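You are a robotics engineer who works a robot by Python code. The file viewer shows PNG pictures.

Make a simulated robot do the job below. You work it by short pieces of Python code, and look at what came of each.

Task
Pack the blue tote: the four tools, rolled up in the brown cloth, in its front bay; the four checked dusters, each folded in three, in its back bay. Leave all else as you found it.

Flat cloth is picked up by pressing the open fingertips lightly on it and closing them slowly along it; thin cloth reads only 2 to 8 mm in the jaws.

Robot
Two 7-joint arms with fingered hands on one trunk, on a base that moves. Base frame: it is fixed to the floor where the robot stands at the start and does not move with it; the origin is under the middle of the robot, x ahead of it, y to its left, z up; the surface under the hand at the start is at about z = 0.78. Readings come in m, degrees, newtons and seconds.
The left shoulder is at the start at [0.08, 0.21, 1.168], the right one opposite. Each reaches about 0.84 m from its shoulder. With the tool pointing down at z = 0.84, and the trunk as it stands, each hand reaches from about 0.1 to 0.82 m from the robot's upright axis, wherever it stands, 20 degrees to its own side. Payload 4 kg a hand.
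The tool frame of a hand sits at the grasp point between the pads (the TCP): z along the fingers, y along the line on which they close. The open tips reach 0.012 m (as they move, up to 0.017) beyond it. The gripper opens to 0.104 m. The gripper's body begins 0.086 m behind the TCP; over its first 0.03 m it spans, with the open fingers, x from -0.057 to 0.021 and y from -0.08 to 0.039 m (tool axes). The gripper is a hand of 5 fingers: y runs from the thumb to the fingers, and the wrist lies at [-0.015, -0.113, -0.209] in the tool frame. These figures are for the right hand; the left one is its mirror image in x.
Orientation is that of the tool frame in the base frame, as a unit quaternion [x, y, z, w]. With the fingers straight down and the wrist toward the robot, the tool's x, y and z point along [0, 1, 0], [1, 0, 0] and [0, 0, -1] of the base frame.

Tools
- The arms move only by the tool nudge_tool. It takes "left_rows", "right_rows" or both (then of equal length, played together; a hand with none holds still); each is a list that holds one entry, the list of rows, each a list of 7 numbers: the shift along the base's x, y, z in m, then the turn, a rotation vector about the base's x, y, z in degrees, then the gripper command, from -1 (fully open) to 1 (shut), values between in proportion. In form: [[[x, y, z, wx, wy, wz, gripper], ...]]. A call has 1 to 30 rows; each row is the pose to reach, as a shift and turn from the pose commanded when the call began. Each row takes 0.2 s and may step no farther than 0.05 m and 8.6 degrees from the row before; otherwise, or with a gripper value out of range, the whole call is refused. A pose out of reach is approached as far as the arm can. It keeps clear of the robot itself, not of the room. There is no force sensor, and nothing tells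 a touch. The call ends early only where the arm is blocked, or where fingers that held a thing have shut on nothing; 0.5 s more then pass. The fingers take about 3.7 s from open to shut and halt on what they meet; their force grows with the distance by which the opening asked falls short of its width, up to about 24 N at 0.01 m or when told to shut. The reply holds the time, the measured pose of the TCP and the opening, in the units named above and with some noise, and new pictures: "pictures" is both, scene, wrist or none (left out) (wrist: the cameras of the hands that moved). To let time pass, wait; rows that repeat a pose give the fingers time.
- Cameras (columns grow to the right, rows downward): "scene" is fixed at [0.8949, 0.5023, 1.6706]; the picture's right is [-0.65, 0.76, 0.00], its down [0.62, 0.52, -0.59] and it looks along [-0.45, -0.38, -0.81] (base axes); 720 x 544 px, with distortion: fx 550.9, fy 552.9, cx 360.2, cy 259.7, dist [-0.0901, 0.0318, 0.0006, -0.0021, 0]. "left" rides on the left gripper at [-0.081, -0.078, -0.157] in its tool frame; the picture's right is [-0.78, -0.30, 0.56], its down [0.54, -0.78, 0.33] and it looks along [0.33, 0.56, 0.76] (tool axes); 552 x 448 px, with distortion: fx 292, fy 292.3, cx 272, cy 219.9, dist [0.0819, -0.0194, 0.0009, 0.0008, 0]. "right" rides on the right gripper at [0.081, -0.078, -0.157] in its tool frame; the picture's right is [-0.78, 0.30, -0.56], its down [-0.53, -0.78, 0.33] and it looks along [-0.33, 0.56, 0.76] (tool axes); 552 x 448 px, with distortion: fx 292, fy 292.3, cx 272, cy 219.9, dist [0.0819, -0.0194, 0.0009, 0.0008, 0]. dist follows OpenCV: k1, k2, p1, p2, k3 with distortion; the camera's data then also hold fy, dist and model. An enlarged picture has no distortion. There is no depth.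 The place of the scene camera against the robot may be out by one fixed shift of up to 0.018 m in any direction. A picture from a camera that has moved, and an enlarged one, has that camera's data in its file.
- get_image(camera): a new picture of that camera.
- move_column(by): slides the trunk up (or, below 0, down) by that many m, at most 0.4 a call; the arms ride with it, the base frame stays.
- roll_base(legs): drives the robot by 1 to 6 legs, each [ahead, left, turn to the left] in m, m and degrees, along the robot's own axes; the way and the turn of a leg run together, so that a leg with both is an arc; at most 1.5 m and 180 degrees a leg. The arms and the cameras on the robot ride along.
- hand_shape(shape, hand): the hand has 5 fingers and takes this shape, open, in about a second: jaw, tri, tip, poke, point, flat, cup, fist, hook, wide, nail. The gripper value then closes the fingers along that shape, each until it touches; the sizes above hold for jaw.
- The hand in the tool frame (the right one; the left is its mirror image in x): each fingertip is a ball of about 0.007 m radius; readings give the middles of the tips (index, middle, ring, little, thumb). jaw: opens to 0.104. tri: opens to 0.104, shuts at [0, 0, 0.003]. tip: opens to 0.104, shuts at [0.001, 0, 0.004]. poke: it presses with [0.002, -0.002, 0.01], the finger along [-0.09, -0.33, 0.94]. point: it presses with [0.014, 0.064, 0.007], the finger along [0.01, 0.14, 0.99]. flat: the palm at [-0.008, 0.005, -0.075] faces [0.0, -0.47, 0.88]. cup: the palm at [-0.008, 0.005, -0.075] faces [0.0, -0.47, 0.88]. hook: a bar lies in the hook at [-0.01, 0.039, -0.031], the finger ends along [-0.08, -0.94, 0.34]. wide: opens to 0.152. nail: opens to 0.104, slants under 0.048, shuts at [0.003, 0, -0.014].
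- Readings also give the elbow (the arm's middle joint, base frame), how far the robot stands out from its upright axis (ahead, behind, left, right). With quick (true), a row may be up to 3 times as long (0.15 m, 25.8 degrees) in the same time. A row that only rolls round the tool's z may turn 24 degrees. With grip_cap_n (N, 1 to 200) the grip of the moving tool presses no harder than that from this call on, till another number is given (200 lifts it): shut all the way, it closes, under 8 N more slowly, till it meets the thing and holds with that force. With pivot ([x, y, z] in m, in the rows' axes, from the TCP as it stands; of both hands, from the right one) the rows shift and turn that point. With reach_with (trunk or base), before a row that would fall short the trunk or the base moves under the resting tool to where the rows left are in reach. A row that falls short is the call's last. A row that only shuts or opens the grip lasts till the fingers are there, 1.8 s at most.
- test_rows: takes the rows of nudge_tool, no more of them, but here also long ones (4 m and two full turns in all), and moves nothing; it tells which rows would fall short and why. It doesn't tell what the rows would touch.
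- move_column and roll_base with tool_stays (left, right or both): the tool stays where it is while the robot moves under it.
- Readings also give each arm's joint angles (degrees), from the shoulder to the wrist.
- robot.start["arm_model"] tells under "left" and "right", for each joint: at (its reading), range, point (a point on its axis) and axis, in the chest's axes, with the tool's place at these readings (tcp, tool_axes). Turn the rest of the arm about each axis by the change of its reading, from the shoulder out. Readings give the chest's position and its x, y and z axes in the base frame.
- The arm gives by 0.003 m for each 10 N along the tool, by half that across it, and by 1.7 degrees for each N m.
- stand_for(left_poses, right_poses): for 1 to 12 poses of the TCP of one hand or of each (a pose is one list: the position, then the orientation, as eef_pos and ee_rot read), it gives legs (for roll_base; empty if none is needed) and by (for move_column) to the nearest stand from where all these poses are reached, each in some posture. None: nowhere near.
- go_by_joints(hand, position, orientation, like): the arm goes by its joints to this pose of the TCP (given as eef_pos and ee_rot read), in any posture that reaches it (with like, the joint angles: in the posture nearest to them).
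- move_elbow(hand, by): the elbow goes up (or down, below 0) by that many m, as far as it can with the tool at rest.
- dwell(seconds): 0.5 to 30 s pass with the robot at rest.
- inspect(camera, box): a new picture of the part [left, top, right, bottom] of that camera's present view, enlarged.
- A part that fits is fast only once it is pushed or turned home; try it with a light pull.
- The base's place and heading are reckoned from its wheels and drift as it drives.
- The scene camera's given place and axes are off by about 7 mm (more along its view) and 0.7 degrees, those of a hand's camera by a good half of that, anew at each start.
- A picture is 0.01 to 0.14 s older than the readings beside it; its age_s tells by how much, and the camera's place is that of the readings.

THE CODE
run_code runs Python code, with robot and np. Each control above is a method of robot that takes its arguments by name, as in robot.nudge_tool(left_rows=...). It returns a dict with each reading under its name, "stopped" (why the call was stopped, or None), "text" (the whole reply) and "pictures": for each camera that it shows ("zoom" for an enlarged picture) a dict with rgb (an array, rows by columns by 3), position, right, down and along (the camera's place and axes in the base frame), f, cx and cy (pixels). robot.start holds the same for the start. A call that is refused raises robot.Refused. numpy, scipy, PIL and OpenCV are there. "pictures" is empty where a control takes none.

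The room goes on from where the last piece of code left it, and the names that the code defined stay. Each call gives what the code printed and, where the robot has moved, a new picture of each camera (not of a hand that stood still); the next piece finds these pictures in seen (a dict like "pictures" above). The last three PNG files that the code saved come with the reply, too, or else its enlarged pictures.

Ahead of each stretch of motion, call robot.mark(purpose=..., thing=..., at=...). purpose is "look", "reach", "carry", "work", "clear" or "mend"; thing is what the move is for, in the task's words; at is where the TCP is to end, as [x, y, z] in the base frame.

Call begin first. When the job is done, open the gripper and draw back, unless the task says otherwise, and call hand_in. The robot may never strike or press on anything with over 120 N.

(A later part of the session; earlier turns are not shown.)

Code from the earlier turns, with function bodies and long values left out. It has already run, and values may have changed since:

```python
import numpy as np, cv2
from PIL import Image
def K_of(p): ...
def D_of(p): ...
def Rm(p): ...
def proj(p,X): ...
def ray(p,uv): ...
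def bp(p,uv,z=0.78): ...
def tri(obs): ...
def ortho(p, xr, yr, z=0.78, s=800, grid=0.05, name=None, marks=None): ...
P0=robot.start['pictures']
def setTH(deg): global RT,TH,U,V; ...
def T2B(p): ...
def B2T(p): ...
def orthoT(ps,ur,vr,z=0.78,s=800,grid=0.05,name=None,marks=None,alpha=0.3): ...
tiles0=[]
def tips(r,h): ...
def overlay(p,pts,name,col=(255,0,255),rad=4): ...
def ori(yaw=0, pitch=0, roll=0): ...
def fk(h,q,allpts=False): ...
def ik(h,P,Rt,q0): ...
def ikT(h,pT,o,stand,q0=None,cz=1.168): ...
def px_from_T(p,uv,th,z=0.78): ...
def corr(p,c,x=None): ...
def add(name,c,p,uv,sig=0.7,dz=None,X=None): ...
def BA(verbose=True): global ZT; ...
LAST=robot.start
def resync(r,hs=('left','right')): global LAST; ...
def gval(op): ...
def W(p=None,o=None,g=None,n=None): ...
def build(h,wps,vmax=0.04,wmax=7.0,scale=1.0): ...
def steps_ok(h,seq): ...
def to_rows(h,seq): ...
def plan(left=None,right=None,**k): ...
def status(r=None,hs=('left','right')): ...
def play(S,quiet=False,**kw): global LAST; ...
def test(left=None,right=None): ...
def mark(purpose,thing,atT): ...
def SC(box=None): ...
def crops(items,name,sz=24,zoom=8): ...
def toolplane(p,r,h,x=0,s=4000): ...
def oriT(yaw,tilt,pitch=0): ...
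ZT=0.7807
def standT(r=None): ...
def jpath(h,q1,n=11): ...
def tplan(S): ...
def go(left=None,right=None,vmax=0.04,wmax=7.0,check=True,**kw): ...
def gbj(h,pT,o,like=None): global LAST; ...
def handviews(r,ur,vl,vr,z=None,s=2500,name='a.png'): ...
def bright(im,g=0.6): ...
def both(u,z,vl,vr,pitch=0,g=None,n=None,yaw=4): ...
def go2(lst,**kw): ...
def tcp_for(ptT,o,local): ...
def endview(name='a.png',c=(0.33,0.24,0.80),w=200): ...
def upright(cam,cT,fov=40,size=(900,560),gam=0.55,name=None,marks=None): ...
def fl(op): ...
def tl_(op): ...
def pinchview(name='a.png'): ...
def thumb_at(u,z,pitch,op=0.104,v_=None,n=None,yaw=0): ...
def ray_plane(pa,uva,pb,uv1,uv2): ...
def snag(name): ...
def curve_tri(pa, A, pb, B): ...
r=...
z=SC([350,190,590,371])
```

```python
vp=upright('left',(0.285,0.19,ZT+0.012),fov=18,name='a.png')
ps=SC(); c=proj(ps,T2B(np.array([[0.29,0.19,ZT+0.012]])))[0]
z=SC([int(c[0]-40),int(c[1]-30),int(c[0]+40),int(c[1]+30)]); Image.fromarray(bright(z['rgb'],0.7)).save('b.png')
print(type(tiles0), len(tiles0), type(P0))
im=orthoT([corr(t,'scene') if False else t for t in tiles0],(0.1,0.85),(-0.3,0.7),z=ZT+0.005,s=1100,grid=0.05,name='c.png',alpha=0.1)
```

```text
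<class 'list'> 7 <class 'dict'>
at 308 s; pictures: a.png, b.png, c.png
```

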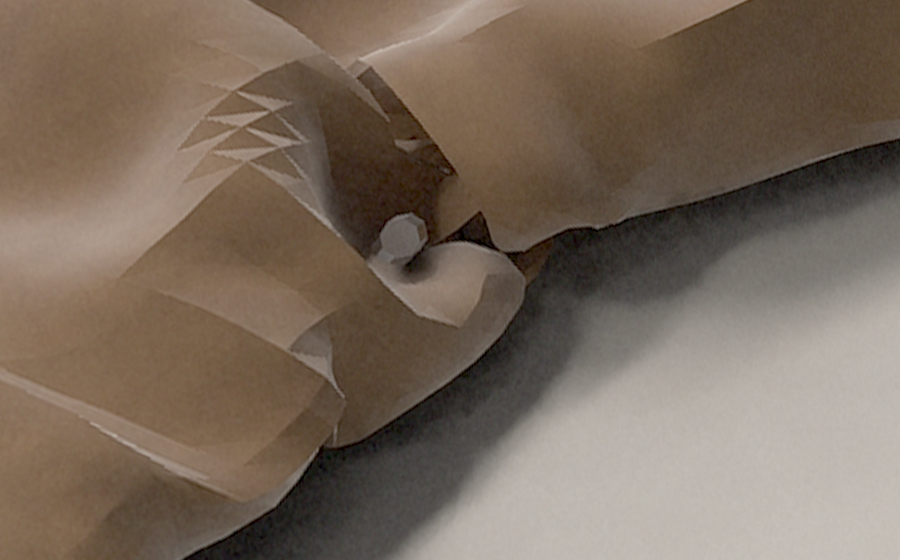

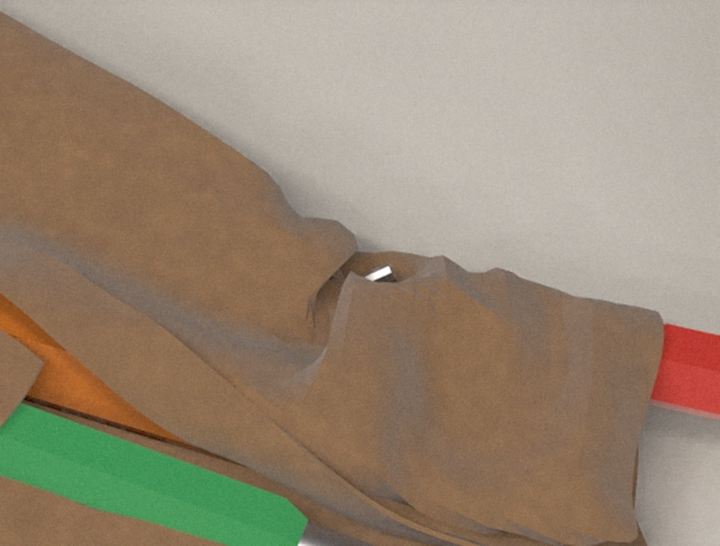

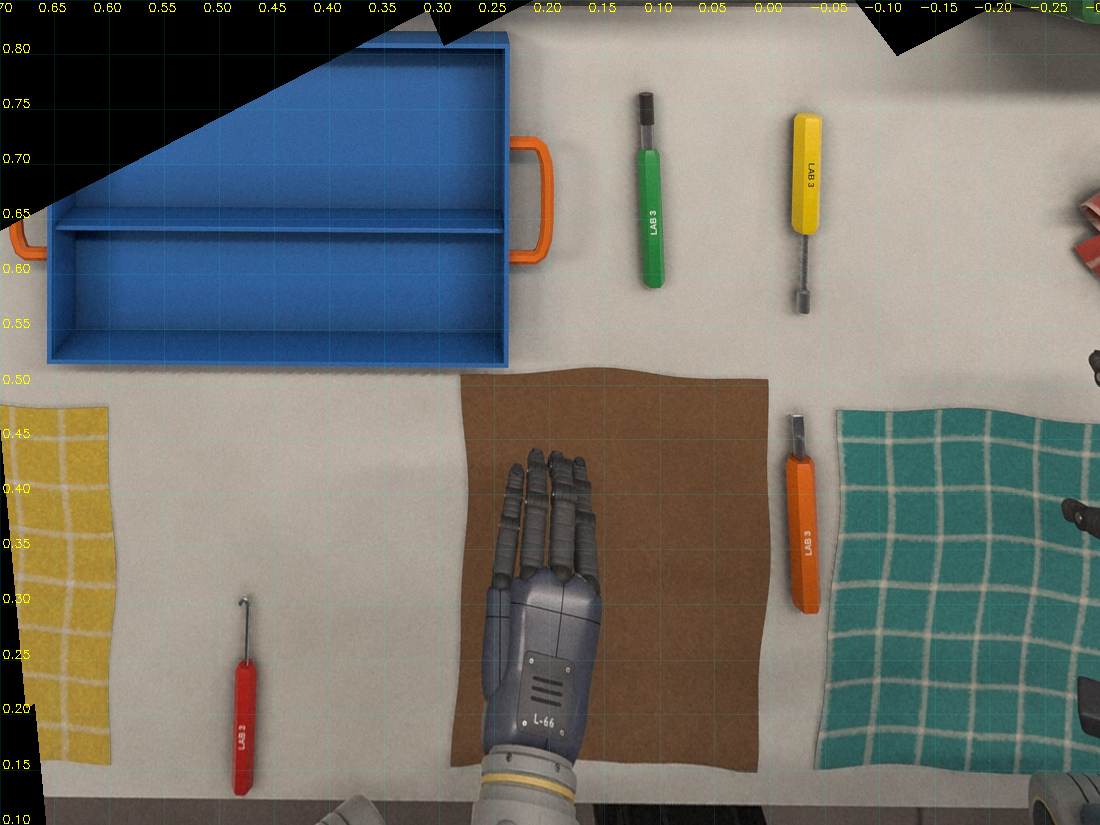

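```python
vl=upright('left',(0.37,0.15,ZT+0.015),fov=32,name='a.png')
vr=upright('right',(0.36,0.12,ZT+0.015),fov=45,name='b.png')
ps=SC(); c=proj(ps,T2B(np.array([[0.38,0.14,ZT+0.012]])))[0]
zs=SC([int(c[0]-64),int(c[1]-48),int(c[0]+64),int(c[1]+48)]); Image.fromarray(bright(zs['rgb'],0.7)).save('c.png')
```

```text
at 308 s; pictures: a.png, b.png, c.png
```

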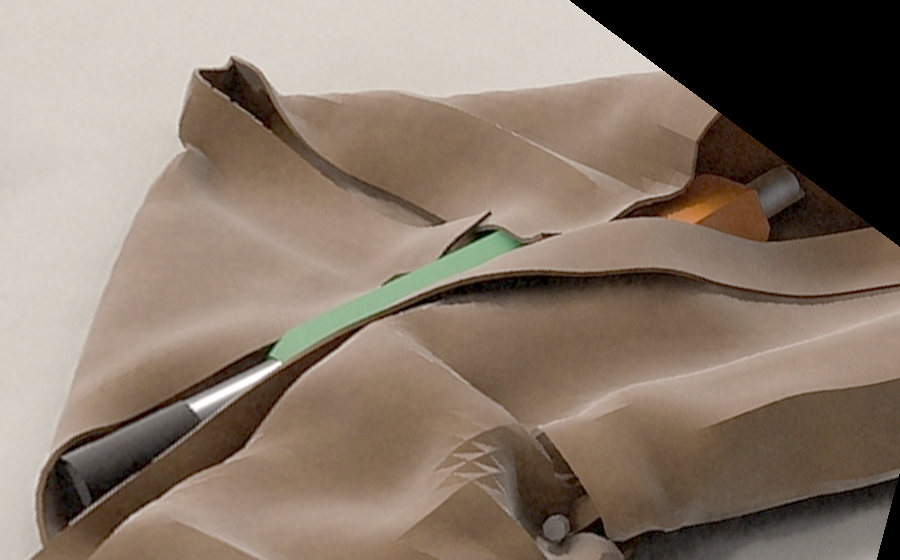

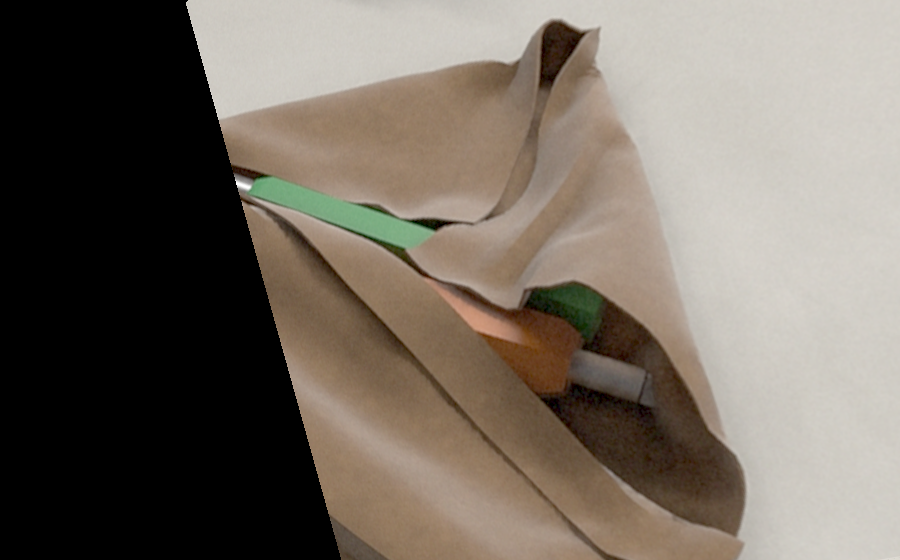

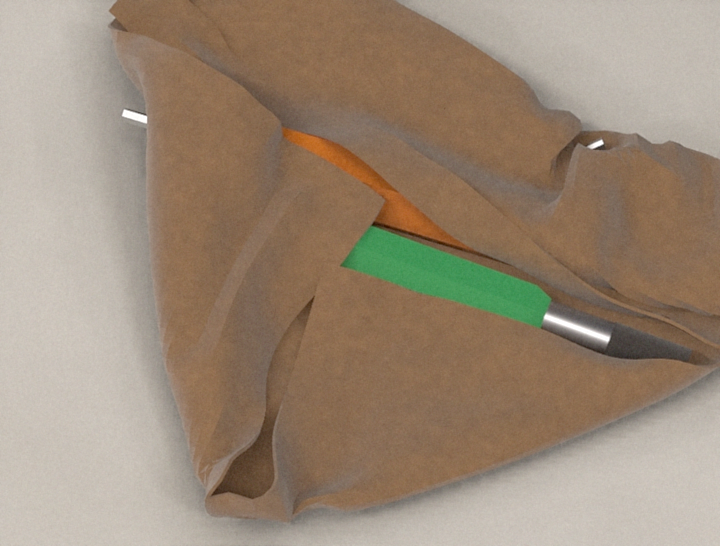

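```python
def T3(obs):
    X,res=tri(obs); return B2T(X).round(4)-[0,0,ZT], np.round(res,4)
print('Rcorner',T3([(zs,(385,199)),(vr,(408,251))]), T3([(zs,(385,199)),(vl,(543,234))]))
print('Lcorner?',T3([(zs,(345,258)),(vl,(490,213))]))
print('kink',T3([(vl,(693,180)),(vr,(520,308))]))
print('orange shoulder',T3([(vl,(762,205)),(vr,(572,365))]))
print('blade hole',T3([(vl,(797,185)),(vr,(645,385))]))
print('apex',T3([(vl,(233,57)),(vr,(598,30))]))
print('green ferrule',T3([(vl,(275,352)),(vr,(252,185)),(zs,(548,308))]))
print('hook tip',T3([(vl,(555,528)),(zs,(603,143))]))
```

```text
Rcorner (array([0.3556, 0.1352, 0.0251]), array([0.0026, 0.0026])) (array([0.3553, 0.1368, 0.0279]), array([0.0013, 0.0013]))
Lcorner? (array([0.3795, 0.1324, 0.0212]), array([0.0022, 0.0022]))
kink (array([0.3507, 0.0914, 0.0287]), array([0.0004, 0.0004]))
orange shoulder (array([0.3458, 0.0718, 0.0181]), array([0.0006, 0.0006]))
blade hole (array([0.3518, 0.0511, 0.0146]), array([0.0009, 0.0009]))
apex (array([0.4907, 0.129 , 0.024 ]), array([0.001, 0.001]))
green ferrule (array([0.3649, 0.201 , 0.017 ]), array([0.0021, 0.0027, 0.0024]))
hook tip (array([0.2888, 0.1944, 0.0174]), array([0.0012, 0.0012]))
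at 308 s; pictures: none, as the robot has not moved
```

```python
vl=upright('left',(0.33,0.245,ZT+0.012),fov=28,name='a.png')
vr=upright('right',(0.31,0.05,ZT+0.015),fov=35,name='b.png')
ps=SC(); c=proj(ps,T2B(np.array([[0.32,0.23,ZT+0.012],[0.31,0.06,ZT+0.012]])))
zs1=SC([int(c[0,0]-48),int(c[0,1]-36),int(c[0,0]+48),int(c[0,1]+36)]); zs2=SC([int(c[1,0]-48),int(c[1,1]-36),int(c[1,0]+48),int(c[1,1]+36)])
def enh(im):
    f=im.astype(np.float32); b=cv2.GaussianBlur(f,(0,0),1.2); l=cv2.GaussianBlur(f,(0,0),14)
    return np.clip(l*1.15+(b-l)*2.8,0,255).astype(np.uint8)
Image.fromarray(np.hstack([enh(zs2['rgb']),enh(zs1['rgb'])])).save('c.png')
```

```text
at 308 s; pictures: a.png, b.png, c.png
```

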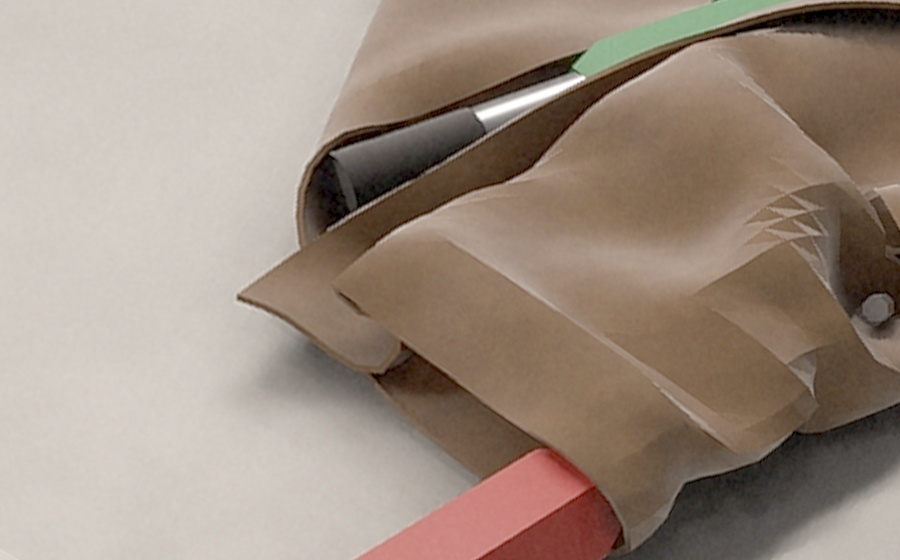

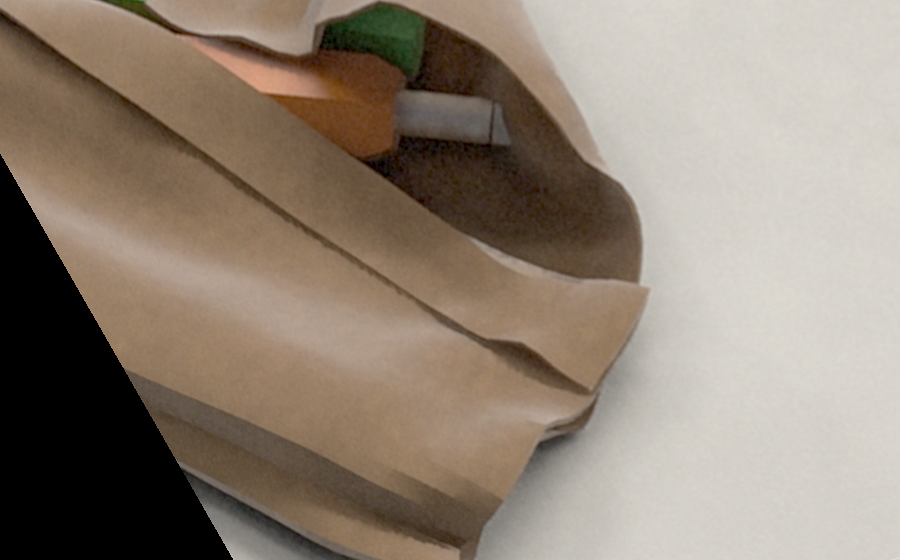

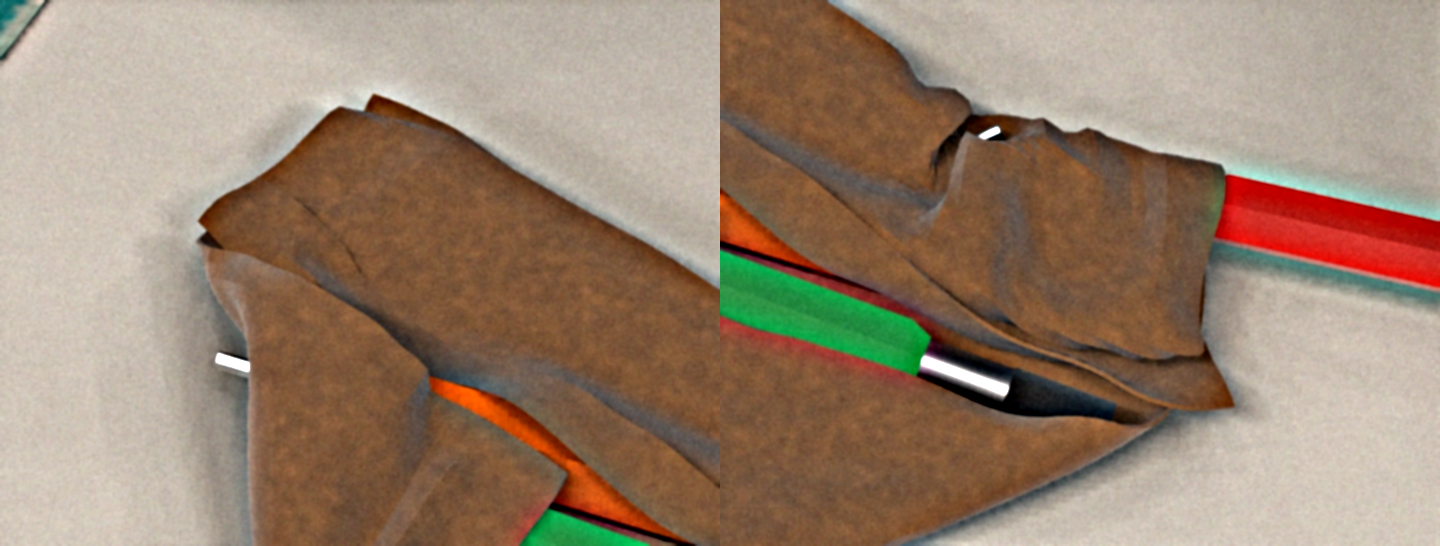

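```python
print('Lflap corner',T3([(vl,(238,297)),(zs1,(512,406))]))
print('L bulge corner',T3([(vl,(333,287)),(zs1,(483,352))]))
print('brush tip',T3([(vl,(345,185)),(zs1,(398,412))]))
print(curve_tri(vl,[(300,256),(400,195),(500,130)],zs1,[(512,406),(440,405),(390,370),(300,340),(240,305),(170,240),(100,182)]).round(4))
print('R fold corner',T3([(vr,(648,289)),(zs2,(198,221))]))
print('R near corners',T3([(vr,(503,502)),(zs2,(342,108))]))
print(curve_tri(zs2,[(297,200),(325,222),(360,268)],vr,[(592,390),(520,340),(485,338),(400,285),(300,222),(200,150)]).round(4))
print(curve_tri(vr,[(590,280),(500,255),(430,205),(350,155),(260,90)],zs2,[(198,221),(240,250),(300,275),(430,378),(510,400),(600,470),(690,540)]).round(4))
```

```text
Lflap corner (array([0.3406, 0.2783, 0.0129]), array([0.0012, 0.0012]))
L bulge corner (array([0.3313, 0.2661, 0.0172]), array([0.0013, 0.0013]))
brush tip (array([0.3573, 0.2525, 0.0147]), array([0.0016, 0.0016]))
[[0.3477 0.2635 0.011  0.0001]
 [0.3483 0.2448 0.0166 0.0001]
 [0.3527 0.2238 0.0201 0.0001]]
R fold corner (array([0.3175, 0.0114, 0.016 ]), array([0.0017, 0.0017]))
R near corners (array([0.2636, 0.0295, 0.0178]), array([0.0022, 0.0022]))
[[0.2986 0.0344 0.0172 0.    ]
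 [0.3002 0.0438 0.0149 0.0002]
 [0.3075 0.0582 0.0112 0.0002]]
[[0.3181 0.0219 0.014  0.    ]
 [0.3194 0.0416 0.0137 0.    ]
 [0.3259 0.0589 0.0165 0.0003]
 [0.3332 0.0789 0.0175 0.0003]
 [0.3406 0.1012 0.0237 0.0002]]
at 308 s; pictures: none, as the robot has not moved
```

```python
vl2=upright('left',(0.37,0.15,ZT+0.015),fov=32)
print(curve_tri(vl2,[(440,288),(530,272),(600,268),(660,267),(720,280),(800,294),(880,289)],vr,[(592,390),(520,340),(485,338),(400,285),(300,222),(200,150),(100,78),(0,12)]).round(4))
```

```text
[[0.3497 0.1664 0.0252 0.0076]
 [0.3375 0.1556 0.034  0.0002]
 [0.3326 0.14   0.0313 0.0001]
 [0.3281 0.1264 0.0286 0.0001]
 [0.3244 0.1107 0.021  0.0001]
 [0.3189 0.0884 0.0113 0.    ]
 [0.3124 0.0664 0.0071 0.0001]]
at 308 s; pictures: 489_zoom.png
```

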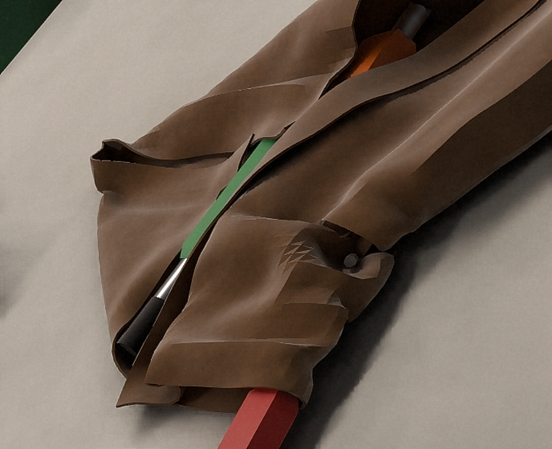

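```python
oL=ori(40,-20)
mark('mend','brown cloth',(0.334,0.270,ZT+0.02))
pl=[W((0.31,0.31,0.855),ori(10,-5),0.03,5),W((0.336,0.272,ZT+0.055),oL,0.028,5),W((0.335,0.271,ZT+0.0205),oL,0.028,4)]
r=go(left=pl,grip_cap_n=14)
print(B2T(tips(r,'left'))-[0,0,ZT])
vl=upright('left',(0.335,0.27,ZT+0.012),fov=35,name='a.png')
ps=SC(); c=proj(ps,T2B(np.array([[0.335,0.27,ZT+0.012]])))[0]
zs=SC([int(c[0]-48),int(c[1]-36),int(c[0]+48),int(c[1]+36)]); Image.fromarray(bright(zs['rgb'],0.7)).save('b.png')
```

```text
left T [0.3349 0.2709 0.8017] err mm [-0.1 -0.1  0.5] deg 0.1 op 0.0278 q [-36.  19.  28.  87. -21. -92.  46.] elb [0.01 0.29 0.95] tipz [0.0096 0.0101 0.0134 0.0249 0.0256]
[[0.3527 0.2777 0.0096]
 [0.3421 0.2911 0.0101]
 [0.333  0.3053 0.0134]
 [0.328  0.321  0.0249]
 [0.3179 0.2569 0.0256]]
at 312 s; pictures: scene, left, a.png, b.png
```

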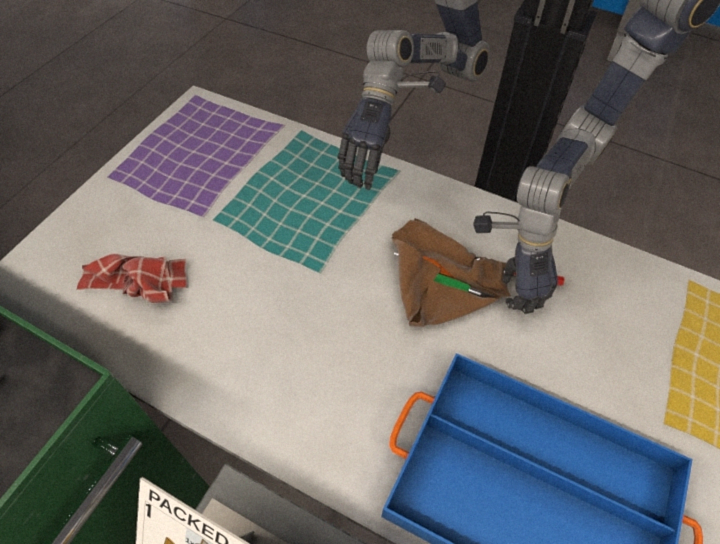

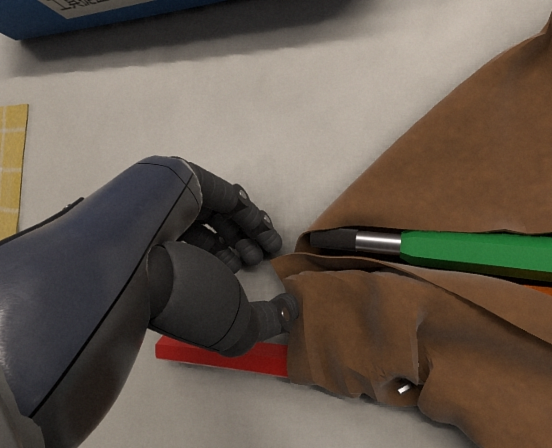

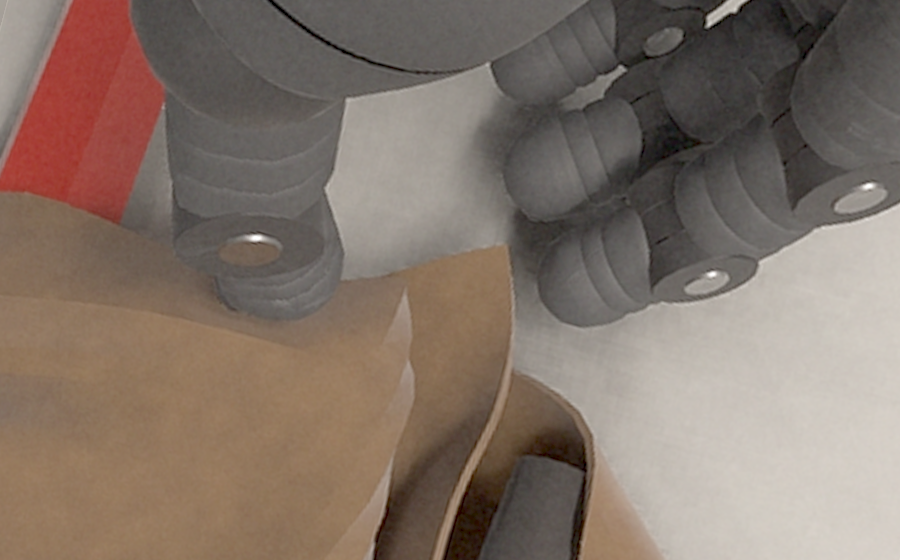

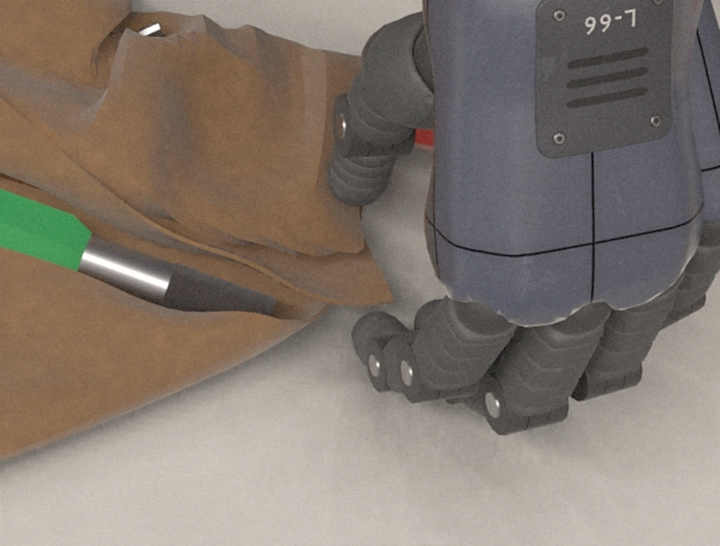

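```python
r=go(left=[W((0.335,0.271,ZT+0.019),oL,0.028,1),W((0.329,0.2685,ZT+0.0142),oL,0.0,9),W(None,None,0.0,2)],grip_cap_n=14)
vl=upright('left',(0.335,0.27,ZT+0.012),fov=35,name='a.png')
zs=SC([int(c[0]-48),int(c[1]-36),int(c[0]+48),int(c[1]+36)]); Image.fromarray(bright(zs['rgb'],0.7)).save('b.png')
```

```text
left T [0.3292 0.2689 0.7955] err mm [0.2 0.4 0.6] deg 0.1 op 0.0044 q [-37.  17.  28.  87. -21. -91.  47.] elb [0.01 0.3  0.95] tipz [0.0081 0.0111 0.0133 0.0242 0.0144]
at 316 s; pictures: scene, left, a.png, b.png
```

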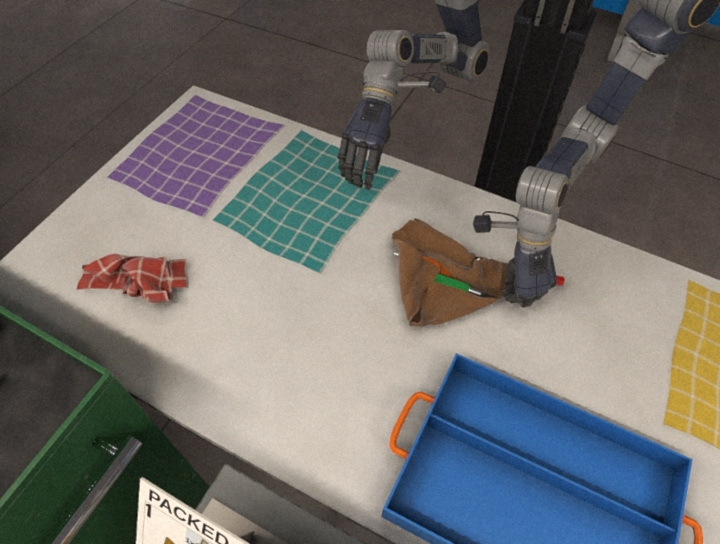

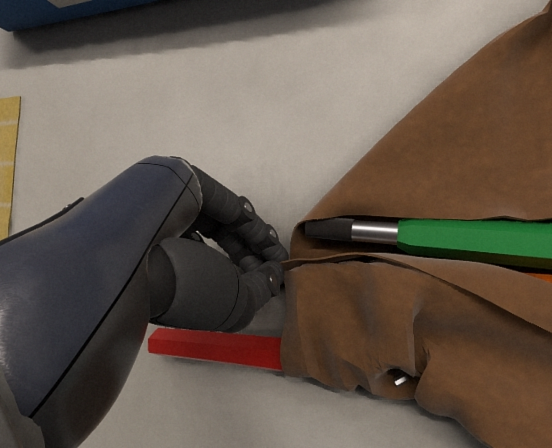

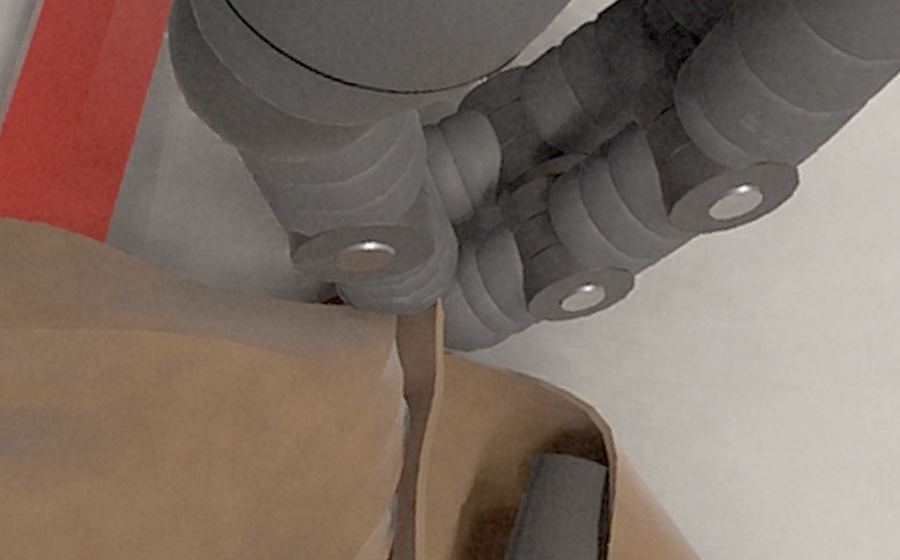

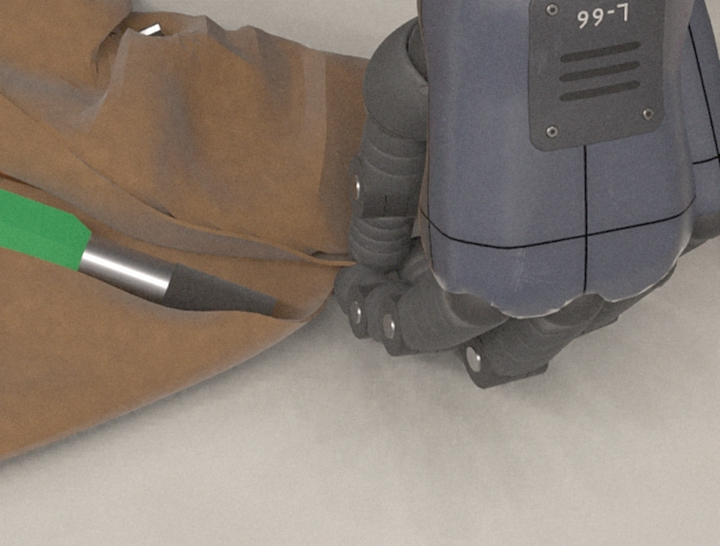

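```python
mark('mend','brown cloth',(0.28,0.275,ZT+0.105))
r=go(left=[W((0.325,0.27,ZT+0.05),ori(32,-12),0.0,3),W((0.305,0.272,ZT+0.09),ori(15,0),0.0,4),W((0.275,0.275,ZT+0.108),ori(0,10),0.0,3)],grip_cap_n=14)
vr=upright('right',(0.31,0.10,ZT+0.02),fov=55,name='b.png')
zs=SC([350,190,590,371]); Image.fromarray(bright(zs['rgb'],0.7)).save('a.png')
```

```text
left T [0.2749 0.2748 0.8896] err mm [-0.1 -0.2  0.9] deg 0.2 op 0.0037 q [-45. -15.  22. 124. -14. -67.  26.] elb [-0.12  0.41  0.95] tipz [0.1069 0.108  0.1095 0.1218 0.1102]
at 318 s; pictures: scene, left, b.png, a.png
```

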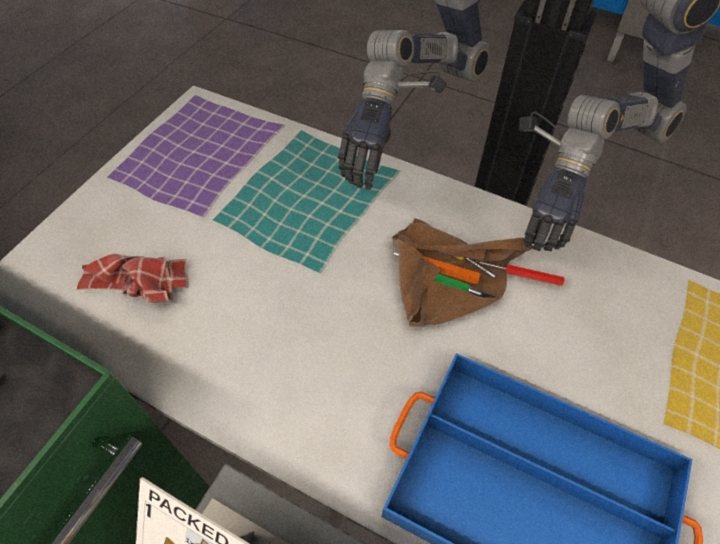

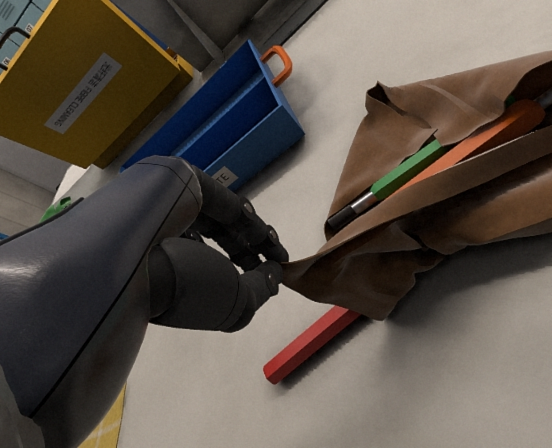

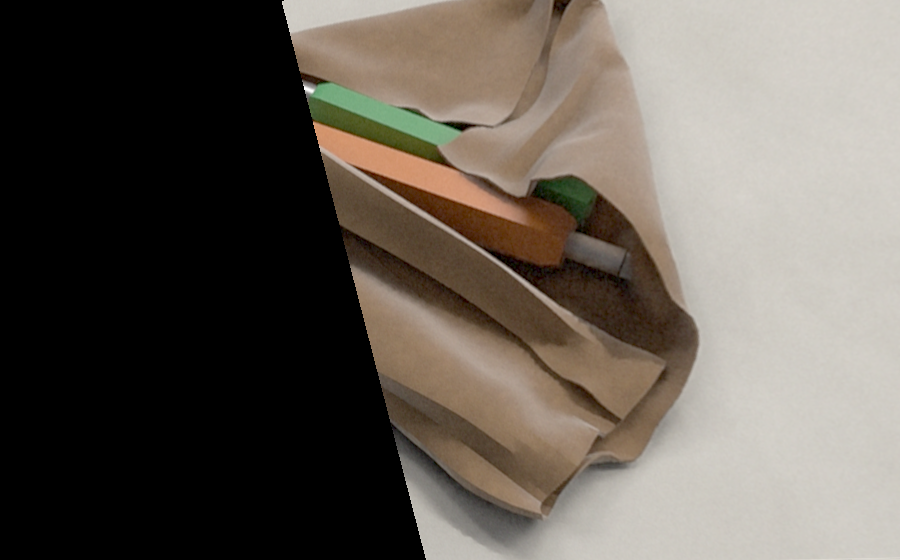

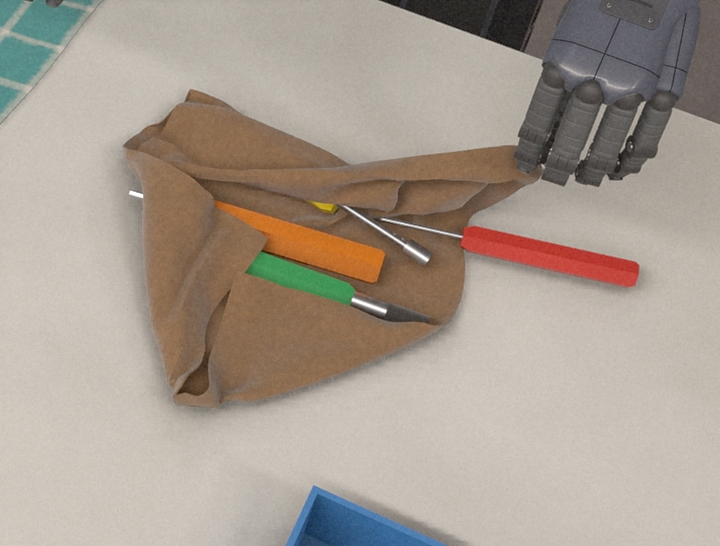

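```python
vr=upright('right',(0.30,0.06,ZT+0.018),fov=38,name='b.png')
vl=upright('left',(0.31,0.09,ZT+0.018),fov=30,name='c.png')
ps=SC(); c=proj(ps,T2B(np.array([[0.30,0.08,ZT+0.015]])))[0]
zs=SC([int(c[0]-48),int(c[1]-36),int(c[0]+48),int(c[1]+36)]); Image.fromarray(enh(zs['rgb'])).save('a.png')
```

```text
at 318 s; pictures: b.png, c.png, a.png
```

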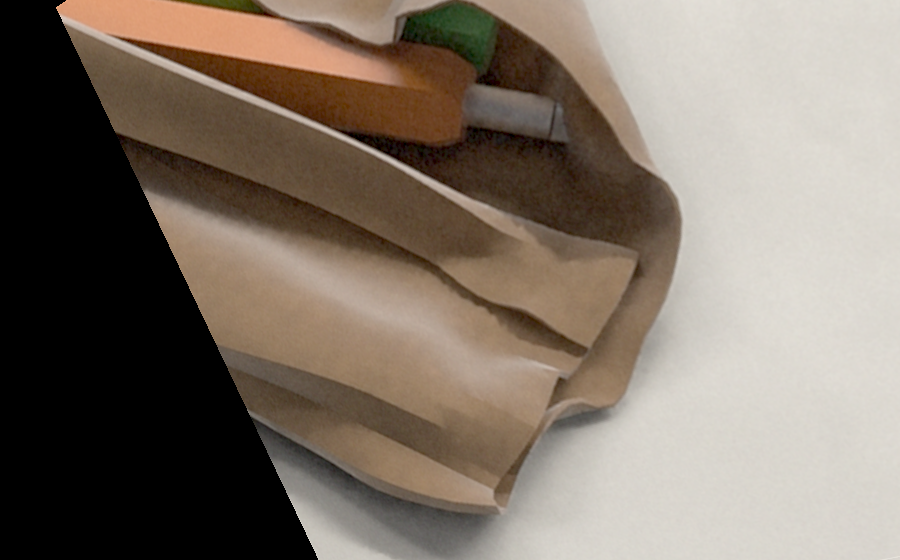

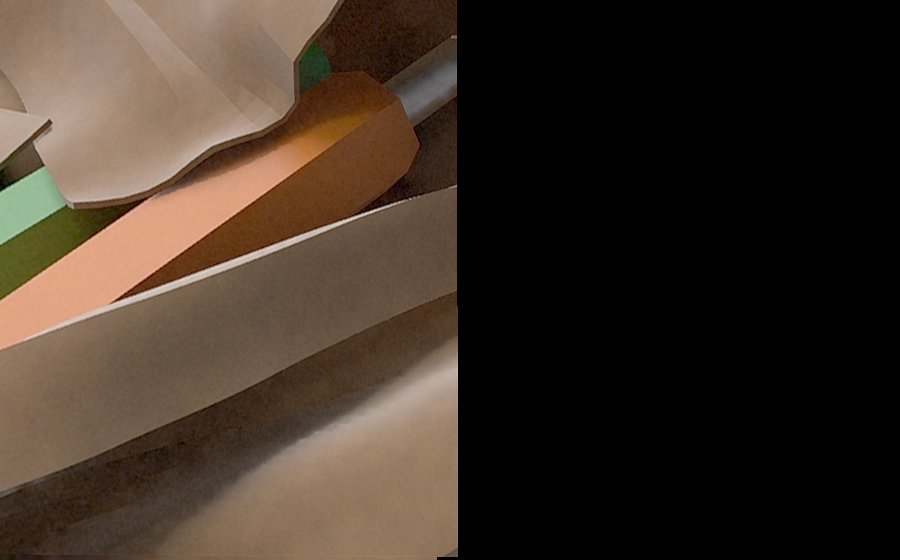

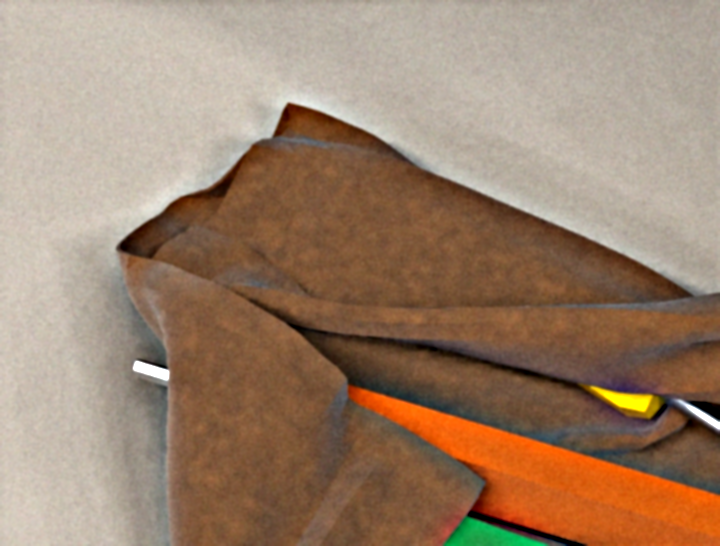

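```python
print(curve_tri(zs,[(240,285),(310,297),(400,305),(500,305),(600,303)],vr,[(637,255),(570,240),(520,228),(420,180),(300,120),(200,75),(70,20)]).round(4))
print(curve_tri(vl,[(0,347),(150,292),(300,237),(440,190)],vr,[(637,255),(570,240),(520,228),(420,180),(300,120),(200,75),(70,20)]).round(4))
print('lower edge',curve_tri(vl,[(0,492),(150,432),(300,360),(440,297)],vr,[(587,349),(520,310),(440,270),(330,215),(200,162),(120,135)]).round(4))
print('corner',T3([(vr,(587,349)),(zs,(205,228))]),T3([(vr,(637,255)),(zs,(152,260))]))
print('arch',curve_tri(zs,[(160,262),(230,288),(300,332),(345,380)],vr,[(680,215),(660,180),(635,160),(590,100),(550,45),(490,0),(420,10),(395,42)]).round(4))
print(B2T(LAST['right_eef_pos']))
```

```text
[[0.3194 0.0518 0.0166 0.    ]
 [0.319  0.0718 0.0231 0.0002]
 [0.3178 0.0964 0.0333 0.0003]
 [0.3148 0.1225 0.0458 0.0002]
 [0.3109 0.1472 0.0573 0.    ]]
[[0.3249 0.1615 0.0404 0.0041]
 [0.3103 0.143  0.0572 0.    ]
 [0.3138 0.116  0.0457 0.    ]
 [0.3149 0.0883 0.0358 0.    ]]
lower edge [[ 0.3351  0.1669 -0.0153  0.0106]
 [ 0.3117  0.147   0.0194  0.004 ]
 [ 0.2925  0.1303  0.0496  0.0001]
 [ 0.3013  0.0987  0.0296  0.    ]]
corner (array([0.2989, 0.0296, 0.0067]), array([0.0027, 0.0027])) (array([0.3218, 0.0246, 0.0148]), array([0.0018, 0.0018]))
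arch [[0.3373 0.0348 0.0367 0.    ]
 [0.347  0.0587 0.051  0.0001]
 [0.3491 0.0802 0.0476 0.0002]
 [0.3474 0.0923 0.0325 0.0027]]
[ 0.3006 -0.0502  0.9202]
at 318 s; pictures: none, as the robot has not moved
```

```python
oR=ori(4,5)
mark('mend','brown cloth',(0.316,0.06,ZT+0.017))
r=go(right=[W((0.31,0.03,0.87),ori(6,8),0.022,4),W((0.314,0.06,ZT+0.055),oR,0.021,3),W((0.316,0.06,ZT+0.0175),oR,0.021,4)],grip_cap_n=14)
vr=upright('right',(0.315,0.06,ZT+0.015),fov=35,name='b.png')
vl=upright('left',(0.315,0.09,ZT+0.018),fov=30,name='c.png')
```

```text
right T [0.3161 0.0598 0.7987] err mm [ 0.1 -0.2  0.5] deg 0.2 op 0.0211 q [ 40.  -8. -58. 101. -18. -56.  16.] elb [-0.1  -0.05  0.94] tipz [0.0143 0.0154 0.0194 0.032  0.0135]
at 321 s; pictures: scene, right, b.png, c.png
```

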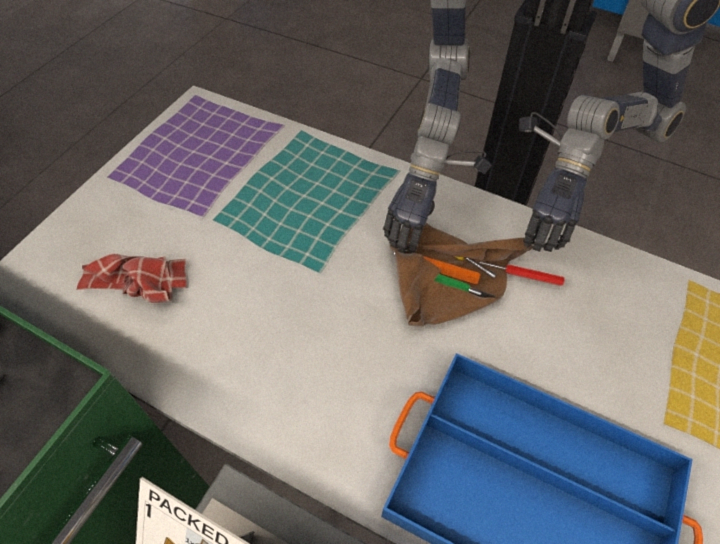

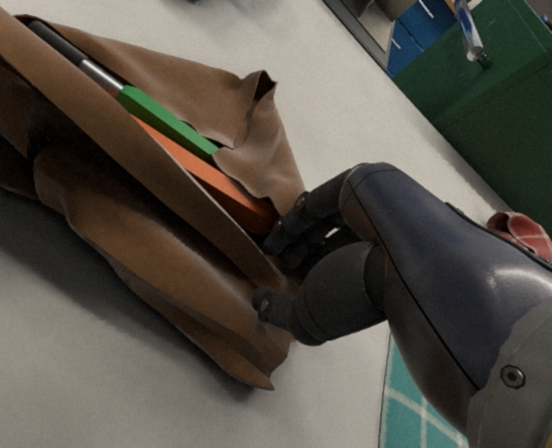

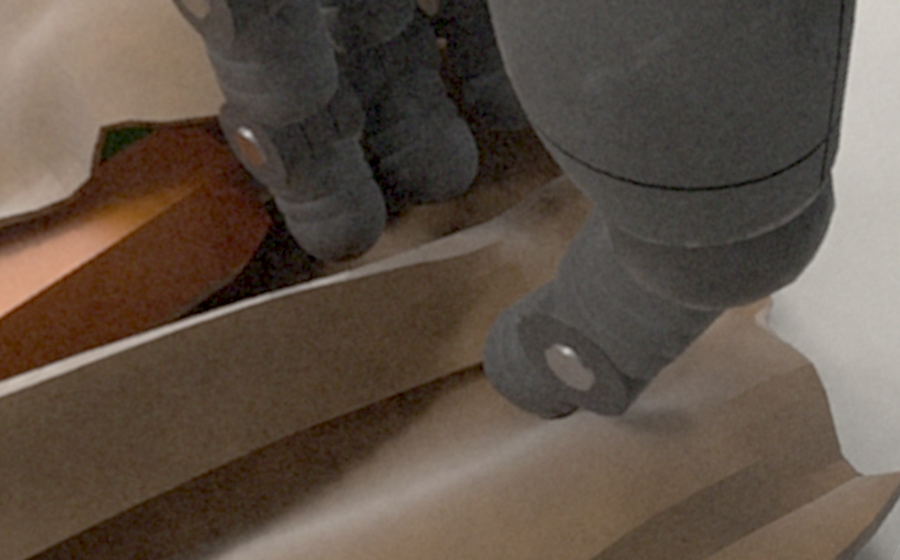

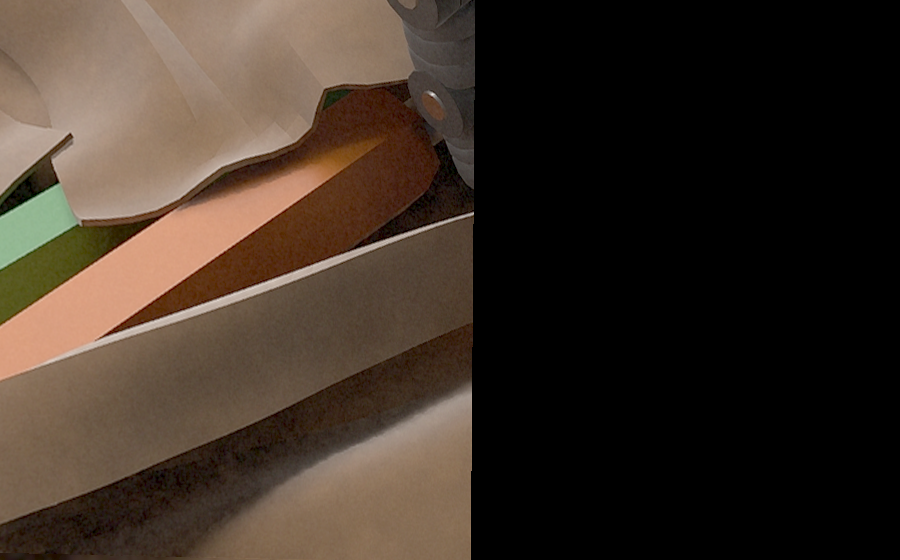

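```python
r=go(right=[W((0.315,0.06,ZT+0.0155),oR,0.0,7),W(None,None,0.0,2)],grip_cap_n=14)
vr=upright('right',(0.315,0.06,ZT+0.015),fov=35,name='b.png')
if r['right_opening']>0.002:
    mark('mend','brown cloth',(0.27,0.05,ZT+0.10))
    r=go(right=[W((0.308,0.058,ZT+0.05),oR,0.0,3),W((0.28,0.052,ZT+0.09),ori(4,10),0.0,4)],grip_cap_n=14)
    zs=SC([350,190,590,371]); Image.fromarray(bright(zs['rgb'],0.7)).save('a.png')
```

```text
right T [0.3155 0.0599 0.7967] err mm [ 0.5 -0.1  0.5] deg 0.3 op 0.0048 q [ 40.  -9. -58. 101. -18. -55.  16.] elb [-0.1  -0.05  0.94] tipz [0.0122 0.0134 0.0161 0.0286 0.0154]
right T [0.2801 0.0518 0.8716] err mm [ 0.1 -0.2  0.9] deg 0.3 op 0.0041 q [ 35. -20. -51. 118. -22. -58.   7.] elb [-0.15 -0.02  0.96] tipz [0.0879 0.0889 0.0915 0.1039 0.09  ]
at 326 s; pictures: scene, right, b.png, a.png
```

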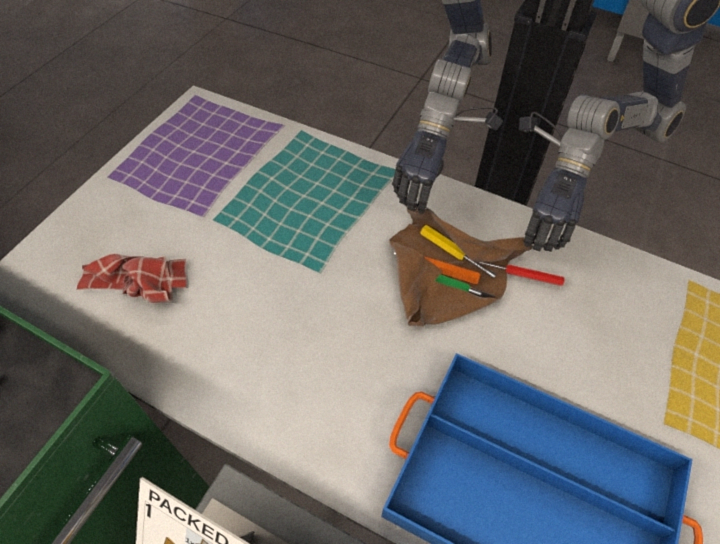

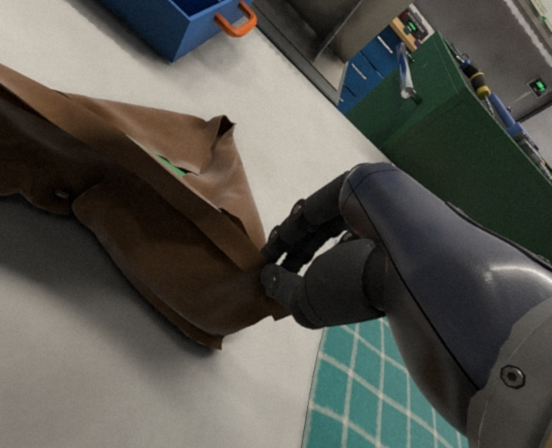

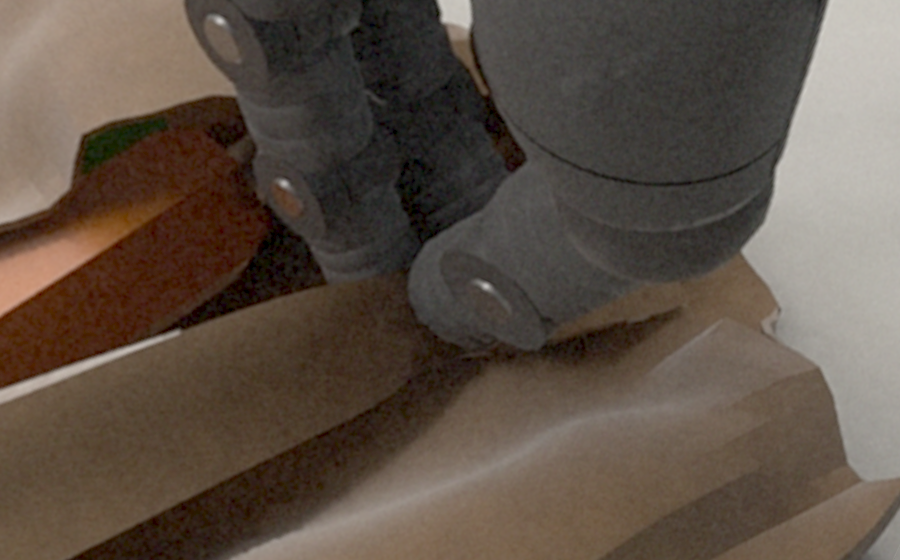

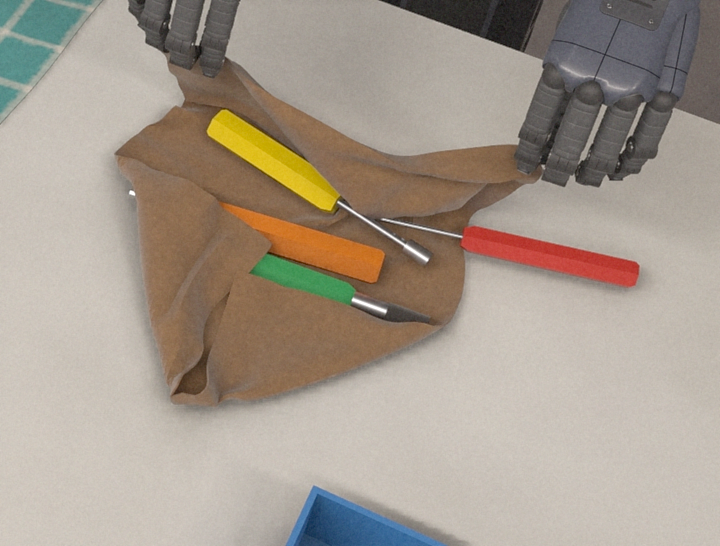

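```python
mark('mend','brown cloth',(0.15,0.275,ZT+0.02))
L=[W((0.225,0.277,ZT+0.10),ori(-3,8),0.0,3),W((0.18,0.279,ZT+0.065),ori(-4,6),0.0,4),W((0.152,0.28,ZT+0.025),ori(-4,6),0.0,4)]
R=[W((0.22,0.046,ZT+0.088),ori(4,8),0.0,3),W((0.178,0.044,ZT+0.06),ori(4,6),0.0,4),W((0.15,0.043,ZT+0.025),ori(4,6),0.0,4)]
r=go(left=L,right=R,grip_cap_n=14)
zs=SC([350,150,610,346]); Image.fromarray(bright(zs['rgb'],0.7)).save('a.png')
```

```text
left T [0.1527 0.2802 0.8063] err mm [0.7 0.2 0.6] deg 0.3 op 0.0037 q [-41. -43.   2. 123. -30. -47.  50.] elb [-0.22  0.49  1.03] tipz [0.023  0.0243 0.0259 0.0386 0.0263]
right T [0.1504 0.043  0.8059] err mm [ 0.4 -0.   0.2] deg 0.3 op 0.0022 q [ 17. -49. -28. 121. -25. -33.   6.] elb [-0.28 -0.01  1.06] tipz [0.0221 0.0223 0.0254 0.0376 0.0236]
at 329 s; pictures: scene, right, left, a.png
```

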